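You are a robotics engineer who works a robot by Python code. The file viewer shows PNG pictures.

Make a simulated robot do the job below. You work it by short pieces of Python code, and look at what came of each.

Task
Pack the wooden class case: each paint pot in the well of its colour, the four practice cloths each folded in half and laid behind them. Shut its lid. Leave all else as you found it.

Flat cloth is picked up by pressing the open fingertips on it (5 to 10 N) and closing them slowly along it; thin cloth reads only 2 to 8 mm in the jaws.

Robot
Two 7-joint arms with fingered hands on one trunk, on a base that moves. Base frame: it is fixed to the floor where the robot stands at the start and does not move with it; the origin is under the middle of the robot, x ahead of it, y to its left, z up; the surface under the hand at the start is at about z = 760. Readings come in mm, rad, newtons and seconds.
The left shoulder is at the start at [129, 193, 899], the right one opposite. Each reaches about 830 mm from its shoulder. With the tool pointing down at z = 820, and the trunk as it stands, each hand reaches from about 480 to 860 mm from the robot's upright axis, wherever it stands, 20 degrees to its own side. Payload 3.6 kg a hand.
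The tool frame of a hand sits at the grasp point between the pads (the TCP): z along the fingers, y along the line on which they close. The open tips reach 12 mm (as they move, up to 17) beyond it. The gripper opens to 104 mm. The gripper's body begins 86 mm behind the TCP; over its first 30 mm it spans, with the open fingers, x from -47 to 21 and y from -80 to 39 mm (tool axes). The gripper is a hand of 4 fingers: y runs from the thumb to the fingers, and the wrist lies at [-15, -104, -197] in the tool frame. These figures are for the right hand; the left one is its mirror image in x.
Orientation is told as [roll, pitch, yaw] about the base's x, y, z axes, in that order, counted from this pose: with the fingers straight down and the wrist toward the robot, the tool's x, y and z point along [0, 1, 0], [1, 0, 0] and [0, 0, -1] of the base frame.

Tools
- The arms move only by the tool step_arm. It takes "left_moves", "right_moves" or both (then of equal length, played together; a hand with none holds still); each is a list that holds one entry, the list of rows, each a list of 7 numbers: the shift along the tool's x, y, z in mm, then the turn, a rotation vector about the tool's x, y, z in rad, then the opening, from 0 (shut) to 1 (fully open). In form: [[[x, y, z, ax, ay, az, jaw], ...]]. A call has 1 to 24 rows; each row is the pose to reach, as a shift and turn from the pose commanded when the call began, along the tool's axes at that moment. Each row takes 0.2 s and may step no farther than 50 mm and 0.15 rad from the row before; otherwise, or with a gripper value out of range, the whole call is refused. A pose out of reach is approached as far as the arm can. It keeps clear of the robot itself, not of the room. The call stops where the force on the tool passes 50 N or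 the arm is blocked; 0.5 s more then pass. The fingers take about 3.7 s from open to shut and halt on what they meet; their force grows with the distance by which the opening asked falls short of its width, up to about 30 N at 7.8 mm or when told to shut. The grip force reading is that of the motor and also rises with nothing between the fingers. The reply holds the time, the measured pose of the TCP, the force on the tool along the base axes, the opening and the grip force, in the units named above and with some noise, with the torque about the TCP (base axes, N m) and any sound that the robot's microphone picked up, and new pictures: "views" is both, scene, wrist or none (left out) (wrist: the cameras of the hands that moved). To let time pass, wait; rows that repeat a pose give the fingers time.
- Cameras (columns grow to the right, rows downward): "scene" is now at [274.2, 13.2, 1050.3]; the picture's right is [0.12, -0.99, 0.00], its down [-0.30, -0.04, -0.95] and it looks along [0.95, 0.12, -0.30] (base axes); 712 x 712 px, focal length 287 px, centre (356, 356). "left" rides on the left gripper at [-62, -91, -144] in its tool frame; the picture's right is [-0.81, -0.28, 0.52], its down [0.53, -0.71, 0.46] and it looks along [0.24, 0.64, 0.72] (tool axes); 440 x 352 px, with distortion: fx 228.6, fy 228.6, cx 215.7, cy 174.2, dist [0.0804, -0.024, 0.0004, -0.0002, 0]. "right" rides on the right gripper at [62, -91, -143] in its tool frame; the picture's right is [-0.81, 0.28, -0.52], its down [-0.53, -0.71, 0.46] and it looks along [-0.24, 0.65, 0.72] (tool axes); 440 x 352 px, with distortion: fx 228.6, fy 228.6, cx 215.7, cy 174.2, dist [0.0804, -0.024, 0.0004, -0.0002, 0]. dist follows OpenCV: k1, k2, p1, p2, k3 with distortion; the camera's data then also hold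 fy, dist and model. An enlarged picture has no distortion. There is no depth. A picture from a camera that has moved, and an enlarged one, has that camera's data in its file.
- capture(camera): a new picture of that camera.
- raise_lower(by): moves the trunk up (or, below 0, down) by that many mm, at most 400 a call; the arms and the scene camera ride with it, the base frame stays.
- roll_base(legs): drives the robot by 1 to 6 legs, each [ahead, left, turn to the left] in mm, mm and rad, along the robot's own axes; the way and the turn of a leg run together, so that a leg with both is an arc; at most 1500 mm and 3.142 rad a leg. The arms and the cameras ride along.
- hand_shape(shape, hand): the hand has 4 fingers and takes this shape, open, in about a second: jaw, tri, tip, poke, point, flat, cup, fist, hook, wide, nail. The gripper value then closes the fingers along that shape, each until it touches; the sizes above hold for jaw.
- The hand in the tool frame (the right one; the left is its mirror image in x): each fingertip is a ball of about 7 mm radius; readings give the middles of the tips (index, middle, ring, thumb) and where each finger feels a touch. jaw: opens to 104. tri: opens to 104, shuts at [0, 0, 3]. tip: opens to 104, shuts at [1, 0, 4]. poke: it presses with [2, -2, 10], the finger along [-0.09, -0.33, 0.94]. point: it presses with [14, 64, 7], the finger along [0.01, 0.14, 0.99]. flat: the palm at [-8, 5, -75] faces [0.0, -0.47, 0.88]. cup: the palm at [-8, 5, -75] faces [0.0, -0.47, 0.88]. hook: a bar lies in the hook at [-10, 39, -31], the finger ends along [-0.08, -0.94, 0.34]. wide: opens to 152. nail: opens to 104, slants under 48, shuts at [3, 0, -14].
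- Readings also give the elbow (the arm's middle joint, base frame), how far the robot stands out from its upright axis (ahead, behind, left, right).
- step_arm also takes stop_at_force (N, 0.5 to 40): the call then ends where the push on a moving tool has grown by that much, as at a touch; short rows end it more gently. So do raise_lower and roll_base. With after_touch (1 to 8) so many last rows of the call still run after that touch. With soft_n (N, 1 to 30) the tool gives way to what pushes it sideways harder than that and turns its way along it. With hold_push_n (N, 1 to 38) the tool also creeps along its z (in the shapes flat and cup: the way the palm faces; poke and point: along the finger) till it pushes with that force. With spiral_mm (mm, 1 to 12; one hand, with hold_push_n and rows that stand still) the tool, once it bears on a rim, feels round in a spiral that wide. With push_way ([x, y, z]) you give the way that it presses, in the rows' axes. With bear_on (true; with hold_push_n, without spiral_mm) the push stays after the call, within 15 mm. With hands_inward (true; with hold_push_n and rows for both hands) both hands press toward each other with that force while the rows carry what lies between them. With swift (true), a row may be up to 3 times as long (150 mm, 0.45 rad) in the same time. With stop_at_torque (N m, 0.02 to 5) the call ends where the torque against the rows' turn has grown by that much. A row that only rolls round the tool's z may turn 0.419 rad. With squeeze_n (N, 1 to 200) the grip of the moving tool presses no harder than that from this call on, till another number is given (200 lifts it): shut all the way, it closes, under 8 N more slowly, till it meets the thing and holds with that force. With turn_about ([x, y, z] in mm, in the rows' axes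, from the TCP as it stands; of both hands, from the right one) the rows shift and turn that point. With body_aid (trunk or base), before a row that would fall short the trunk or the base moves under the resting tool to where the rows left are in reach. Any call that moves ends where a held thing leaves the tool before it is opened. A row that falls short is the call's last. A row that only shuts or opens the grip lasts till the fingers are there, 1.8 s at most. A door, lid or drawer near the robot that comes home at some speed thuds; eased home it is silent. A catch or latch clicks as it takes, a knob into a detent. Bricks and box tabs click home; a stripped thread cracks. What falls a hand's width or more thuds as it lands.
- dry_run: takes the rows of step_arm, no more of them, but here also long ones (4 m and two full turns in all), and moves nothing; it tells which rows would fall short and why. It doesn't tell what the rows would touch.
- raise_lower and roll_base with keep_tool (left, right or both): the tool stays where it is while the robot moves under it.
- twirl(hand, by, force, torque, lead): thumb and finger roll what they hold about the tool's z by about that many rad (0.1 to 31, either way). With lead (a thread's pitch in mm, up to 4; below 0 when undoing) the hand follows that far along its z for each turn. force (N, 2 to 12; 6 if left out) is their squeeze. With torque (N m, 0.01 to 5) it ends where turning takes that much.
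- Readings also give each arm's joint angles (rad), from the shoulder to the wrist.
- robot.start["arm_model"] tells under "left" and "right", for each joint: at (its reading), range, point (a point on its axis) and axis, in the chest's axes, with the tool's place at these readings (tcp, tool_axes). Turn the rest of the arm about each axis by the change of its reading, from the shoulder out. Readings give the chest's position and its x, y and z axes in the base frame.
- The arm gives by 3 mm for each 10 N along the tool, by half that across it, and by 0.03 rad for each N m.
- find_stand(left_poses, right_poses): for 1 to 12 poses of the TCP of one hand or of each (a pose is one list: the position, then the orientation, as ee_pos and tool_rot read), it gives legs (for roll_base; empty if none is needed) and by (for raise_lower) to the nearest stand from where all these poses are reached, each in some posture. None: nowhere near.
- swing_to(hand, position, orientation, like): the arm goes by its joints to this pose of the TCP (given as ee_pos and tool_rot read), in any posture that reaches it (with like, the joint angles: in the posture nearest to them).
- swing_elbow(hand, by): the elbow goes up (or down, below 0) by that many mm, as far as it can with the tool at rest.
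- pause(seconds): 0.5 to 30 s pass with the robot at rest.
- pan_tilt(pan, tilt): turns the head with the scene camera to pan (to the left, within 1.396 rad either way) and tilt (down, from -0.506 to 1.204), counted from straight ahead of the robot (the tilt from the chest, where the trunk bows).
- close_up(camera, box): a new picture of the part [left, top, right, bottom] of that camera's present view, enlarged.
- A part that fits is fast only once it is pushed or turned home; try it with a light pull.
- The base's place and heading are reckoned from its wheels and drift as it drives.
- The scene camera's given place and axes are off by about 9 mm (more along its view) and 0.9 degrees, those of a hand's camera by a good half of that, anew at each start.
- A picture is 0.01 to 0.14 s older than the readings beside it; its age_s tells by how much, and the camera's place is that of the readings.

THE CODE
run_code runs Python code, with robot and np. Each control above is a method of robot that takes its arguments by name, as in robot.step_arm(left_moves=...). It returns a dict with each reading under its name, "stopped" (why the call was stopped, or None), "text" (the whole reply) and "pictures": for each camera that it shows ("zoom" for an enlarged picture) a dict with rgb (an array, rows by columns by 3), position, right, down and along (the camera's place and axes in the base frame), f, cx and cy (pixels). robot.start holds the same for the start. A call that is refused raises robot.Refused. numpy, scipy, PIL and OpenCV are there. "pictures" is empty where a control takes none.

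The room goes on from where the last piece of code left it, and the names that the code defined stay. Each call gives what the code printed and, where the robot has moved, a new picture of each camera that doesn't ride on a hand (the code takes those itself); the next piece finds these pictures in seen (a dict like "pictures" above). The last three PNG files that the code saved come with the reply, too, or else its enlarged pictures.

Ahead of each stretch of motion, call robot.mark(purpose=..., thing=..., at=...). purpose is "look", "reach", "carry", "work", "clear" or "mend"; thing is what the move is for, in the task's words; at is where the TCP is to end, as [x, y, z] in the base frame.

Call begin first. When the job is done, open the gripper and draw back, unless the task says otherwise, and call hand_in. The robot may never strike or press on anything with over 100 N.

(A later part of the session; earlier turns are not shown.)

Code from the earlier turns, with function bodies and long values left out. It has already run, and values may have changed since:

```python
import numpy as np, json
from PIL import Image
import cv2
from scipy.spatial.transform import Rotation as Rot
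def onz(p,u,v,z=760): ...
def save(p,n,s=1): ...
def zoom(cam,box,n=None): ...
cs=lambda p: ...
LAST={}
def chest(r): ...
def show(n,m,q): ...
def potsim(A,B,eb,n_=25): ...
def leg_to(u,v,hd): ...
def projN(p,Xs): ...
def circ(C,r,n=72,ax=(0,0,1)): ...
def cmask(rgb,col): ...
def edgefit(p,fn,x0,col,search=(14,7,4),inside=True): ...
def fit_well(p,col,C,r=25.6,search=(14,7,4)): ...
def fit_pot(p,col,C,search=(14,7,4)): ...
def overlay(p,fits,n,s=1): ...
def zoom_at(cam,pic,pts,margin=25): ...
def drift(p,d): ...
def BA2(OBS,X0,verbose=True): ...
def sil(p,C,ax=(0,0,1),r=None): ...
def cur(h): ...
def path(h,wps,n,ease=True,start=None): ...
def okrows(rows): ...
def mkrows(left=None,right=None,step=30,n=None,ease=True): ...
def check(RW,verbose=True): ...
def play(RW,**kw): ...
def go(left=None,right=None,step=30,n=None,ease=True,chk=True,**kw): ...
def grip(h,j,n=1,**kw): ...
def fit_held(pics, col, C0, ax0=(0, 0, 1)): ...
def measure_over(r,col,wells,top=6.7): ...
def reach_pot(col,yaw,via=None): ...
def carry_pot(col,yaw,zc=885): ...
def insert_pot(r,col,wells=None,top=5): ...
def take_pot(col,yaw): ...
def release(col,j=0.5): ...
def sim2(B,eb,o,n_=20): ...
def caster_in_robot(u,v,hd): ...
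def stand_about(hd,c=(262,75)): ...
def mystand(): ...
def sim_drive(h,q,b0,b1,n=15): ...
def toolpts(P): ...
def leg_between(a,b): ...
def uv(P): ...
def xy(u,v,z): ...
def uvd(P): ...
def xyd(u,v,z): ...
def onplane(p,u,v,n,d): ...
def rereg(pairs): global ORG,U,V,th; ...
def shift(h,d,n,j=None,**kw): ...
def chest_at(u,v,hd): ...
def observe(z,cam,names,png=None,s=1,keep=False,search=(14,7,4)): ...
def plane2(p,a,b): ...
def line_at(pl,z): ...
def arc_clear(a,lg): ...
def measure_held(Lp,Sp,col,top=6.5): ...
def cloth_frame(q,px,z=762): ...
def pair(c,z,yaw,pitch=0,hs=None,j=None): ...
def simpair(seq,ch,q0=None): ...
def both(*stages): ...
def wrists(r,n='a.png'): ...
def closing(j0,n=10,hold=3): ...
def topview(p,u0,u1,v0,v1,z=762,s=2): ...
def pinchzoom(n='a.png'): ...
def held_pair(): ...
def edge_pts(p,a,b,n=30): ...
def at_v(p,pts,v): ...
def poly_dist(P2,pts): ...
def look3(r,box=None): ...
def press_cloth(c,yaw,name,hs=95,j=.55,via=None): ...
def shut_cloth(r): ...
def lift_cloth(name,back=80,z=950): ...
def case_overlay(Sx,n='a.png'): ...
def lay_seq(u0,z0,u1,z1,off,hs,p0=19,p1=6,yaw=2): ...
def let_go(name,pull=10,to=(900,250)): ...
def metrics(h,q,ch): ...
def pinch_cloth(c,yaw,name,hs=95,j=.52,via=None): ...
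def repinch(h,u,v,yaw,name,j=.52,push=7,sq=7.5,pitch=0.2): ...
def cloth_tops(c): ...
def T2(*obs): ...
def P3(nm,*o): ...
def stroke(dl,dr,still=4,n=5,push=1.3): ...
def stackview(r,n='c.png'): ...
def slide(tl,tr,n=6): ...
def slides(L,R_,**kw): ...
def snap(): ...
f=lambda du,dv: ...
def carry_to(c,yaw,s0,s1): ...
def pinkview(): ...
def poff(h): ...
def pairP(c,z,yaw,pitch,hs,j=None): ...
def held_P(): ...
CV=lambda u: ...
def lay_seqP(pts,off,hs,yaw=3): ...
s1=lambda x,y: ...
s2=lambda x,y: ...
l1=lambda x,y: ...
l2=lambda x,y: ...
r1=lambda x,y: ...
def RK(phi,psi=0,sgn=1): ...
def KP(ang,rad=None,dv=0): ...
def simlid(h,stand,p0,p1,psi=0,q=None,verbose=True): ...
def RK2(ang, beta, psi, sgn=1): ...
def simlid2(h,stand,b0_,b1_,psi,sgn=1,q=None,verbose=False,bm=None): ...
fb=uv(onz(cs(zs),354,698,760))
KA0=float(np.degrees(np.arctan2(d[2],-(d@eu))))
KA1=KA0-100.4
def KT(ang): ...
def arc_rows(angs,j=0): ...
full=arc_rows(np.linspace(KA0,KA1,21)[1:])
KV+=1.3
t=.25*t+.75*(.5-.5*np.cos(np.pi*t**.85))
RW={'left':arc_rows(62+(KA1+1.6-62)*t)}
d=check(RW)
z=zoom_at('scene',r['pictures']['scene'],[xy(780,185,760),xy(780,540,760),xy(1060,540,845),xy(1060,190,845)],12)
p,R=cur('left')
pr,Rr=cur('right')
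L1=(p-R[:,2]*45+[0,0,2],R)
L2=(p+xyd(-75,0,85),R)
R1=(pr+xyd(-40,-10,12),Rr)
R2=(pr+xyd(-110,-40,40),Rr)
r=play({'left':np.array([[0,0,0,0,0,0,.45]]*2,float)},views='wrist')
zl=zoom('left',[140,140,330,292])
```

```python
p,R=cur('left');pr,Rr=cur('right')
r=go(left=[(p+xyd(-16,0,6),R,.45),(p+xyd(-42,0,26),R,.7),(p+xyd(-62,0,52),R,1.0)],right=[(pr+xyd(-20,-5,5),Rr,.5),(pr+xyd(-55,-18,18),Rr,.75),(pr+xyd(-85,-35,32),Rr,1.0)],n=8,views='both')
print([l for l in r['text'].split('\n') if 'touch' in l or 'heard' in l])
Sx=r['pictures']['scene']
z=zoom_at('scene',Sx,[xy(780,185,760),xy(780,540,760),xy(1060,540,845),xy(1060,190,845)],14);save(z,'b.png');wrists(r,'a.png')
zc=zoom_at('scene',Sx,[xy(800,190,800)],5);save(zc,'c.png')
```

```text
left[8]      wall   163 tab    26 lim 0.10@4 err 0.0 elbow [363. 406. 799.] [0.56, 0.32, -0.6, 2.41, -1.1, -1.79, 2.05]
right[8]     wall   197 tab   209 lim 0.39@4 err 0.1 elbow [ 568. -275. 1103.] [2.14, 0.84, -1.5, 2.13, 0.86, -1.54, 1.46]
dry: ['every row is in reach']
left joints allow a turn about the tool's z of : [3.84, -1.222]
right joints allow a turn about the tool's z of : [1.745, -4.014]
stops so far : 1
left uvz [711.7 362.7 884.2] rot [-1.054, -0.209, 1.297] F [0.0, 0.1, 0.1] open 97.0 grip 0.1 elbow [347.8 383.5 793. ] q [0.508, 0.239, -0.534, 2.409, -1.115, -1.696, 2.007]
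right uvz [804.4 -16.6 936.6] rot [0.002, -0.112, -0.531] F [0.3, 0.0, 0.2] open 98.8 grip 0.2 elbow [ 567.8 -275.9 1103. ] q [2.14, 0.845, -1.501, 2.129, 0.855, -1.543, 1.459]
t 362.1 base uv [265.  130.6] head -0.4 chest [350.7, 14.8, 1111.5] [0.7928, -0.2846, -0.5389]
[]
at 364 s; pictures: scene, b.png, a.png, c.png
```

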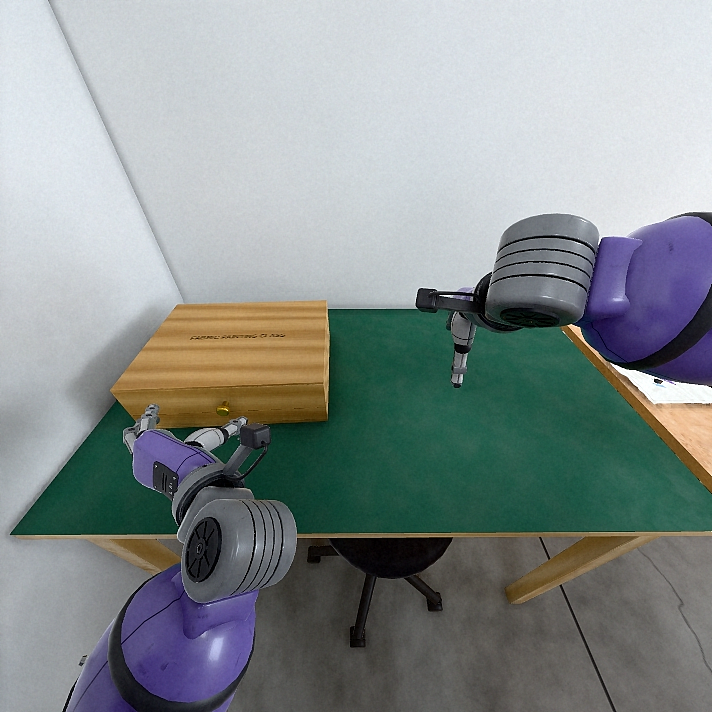

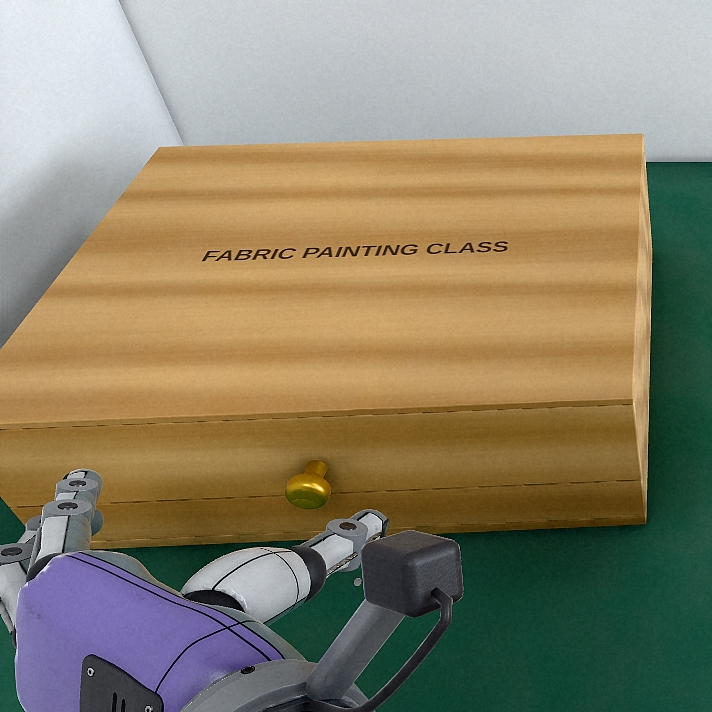

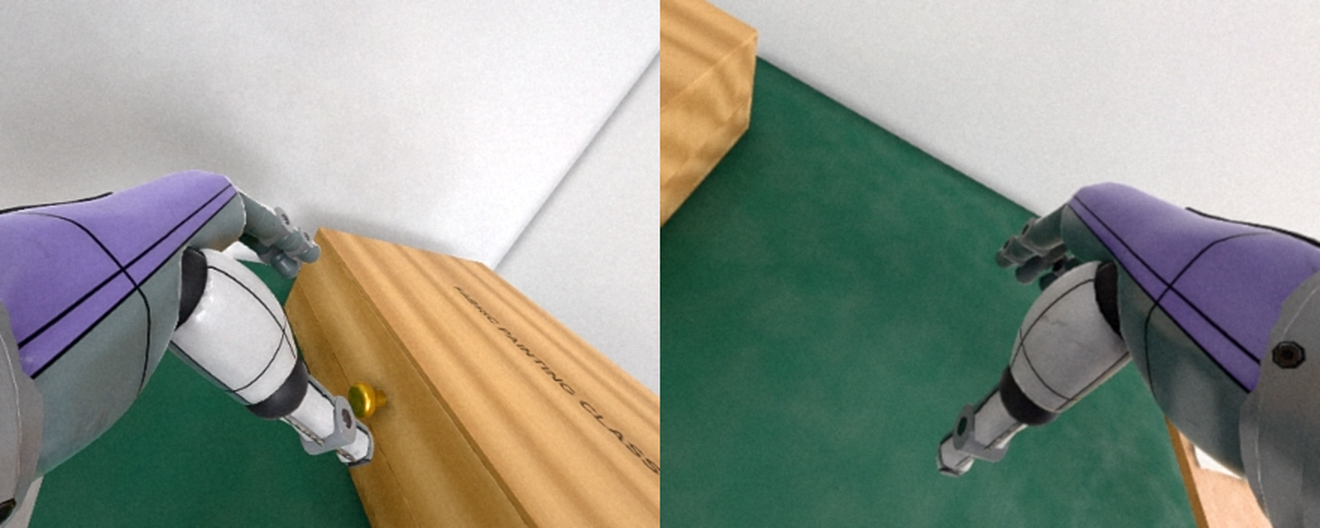

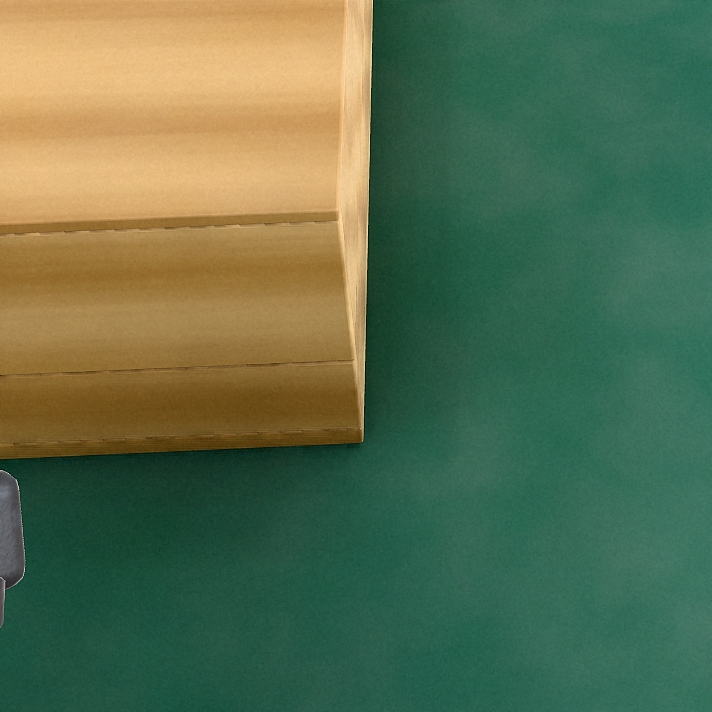

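```python
print('case FR bottom',uv(onz(cs(zc),363,442,760)).round(1),'before closing',fb.round(1))
print('casters',uv(onz(cs(Sx),358,646,0)).round(),uv(onz(cs(Sx),435,610,0)).round(),'(earlier 539,127 and 621,-124)')
zr=zoom('right',[0,0,110,160],'a.png');print(LAST['left_wrist_force'],LAST['right_wrist_force'],LAST['left_opening'],LAST['right_opening'])
```

```text
case FR bottom [797.9 190.8 760. ] before closing [798.8 191.  760. ]
casters [537. 128.   0.] [ 620. -119.    0.] (earlier 539,127 and 621,-124)
[0.0, 0.1, 0.1] [0.3, 0.0, 0.2] 97.0 98.8
at 366 s; pictures: a.png
```

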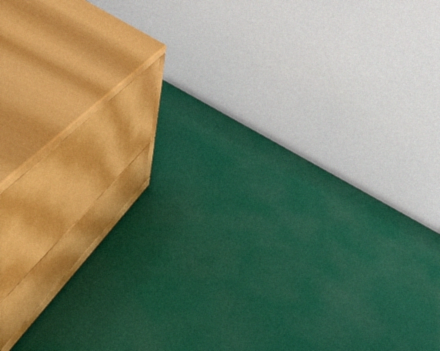

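Request:
hand_in()

```text
Handed in.
```

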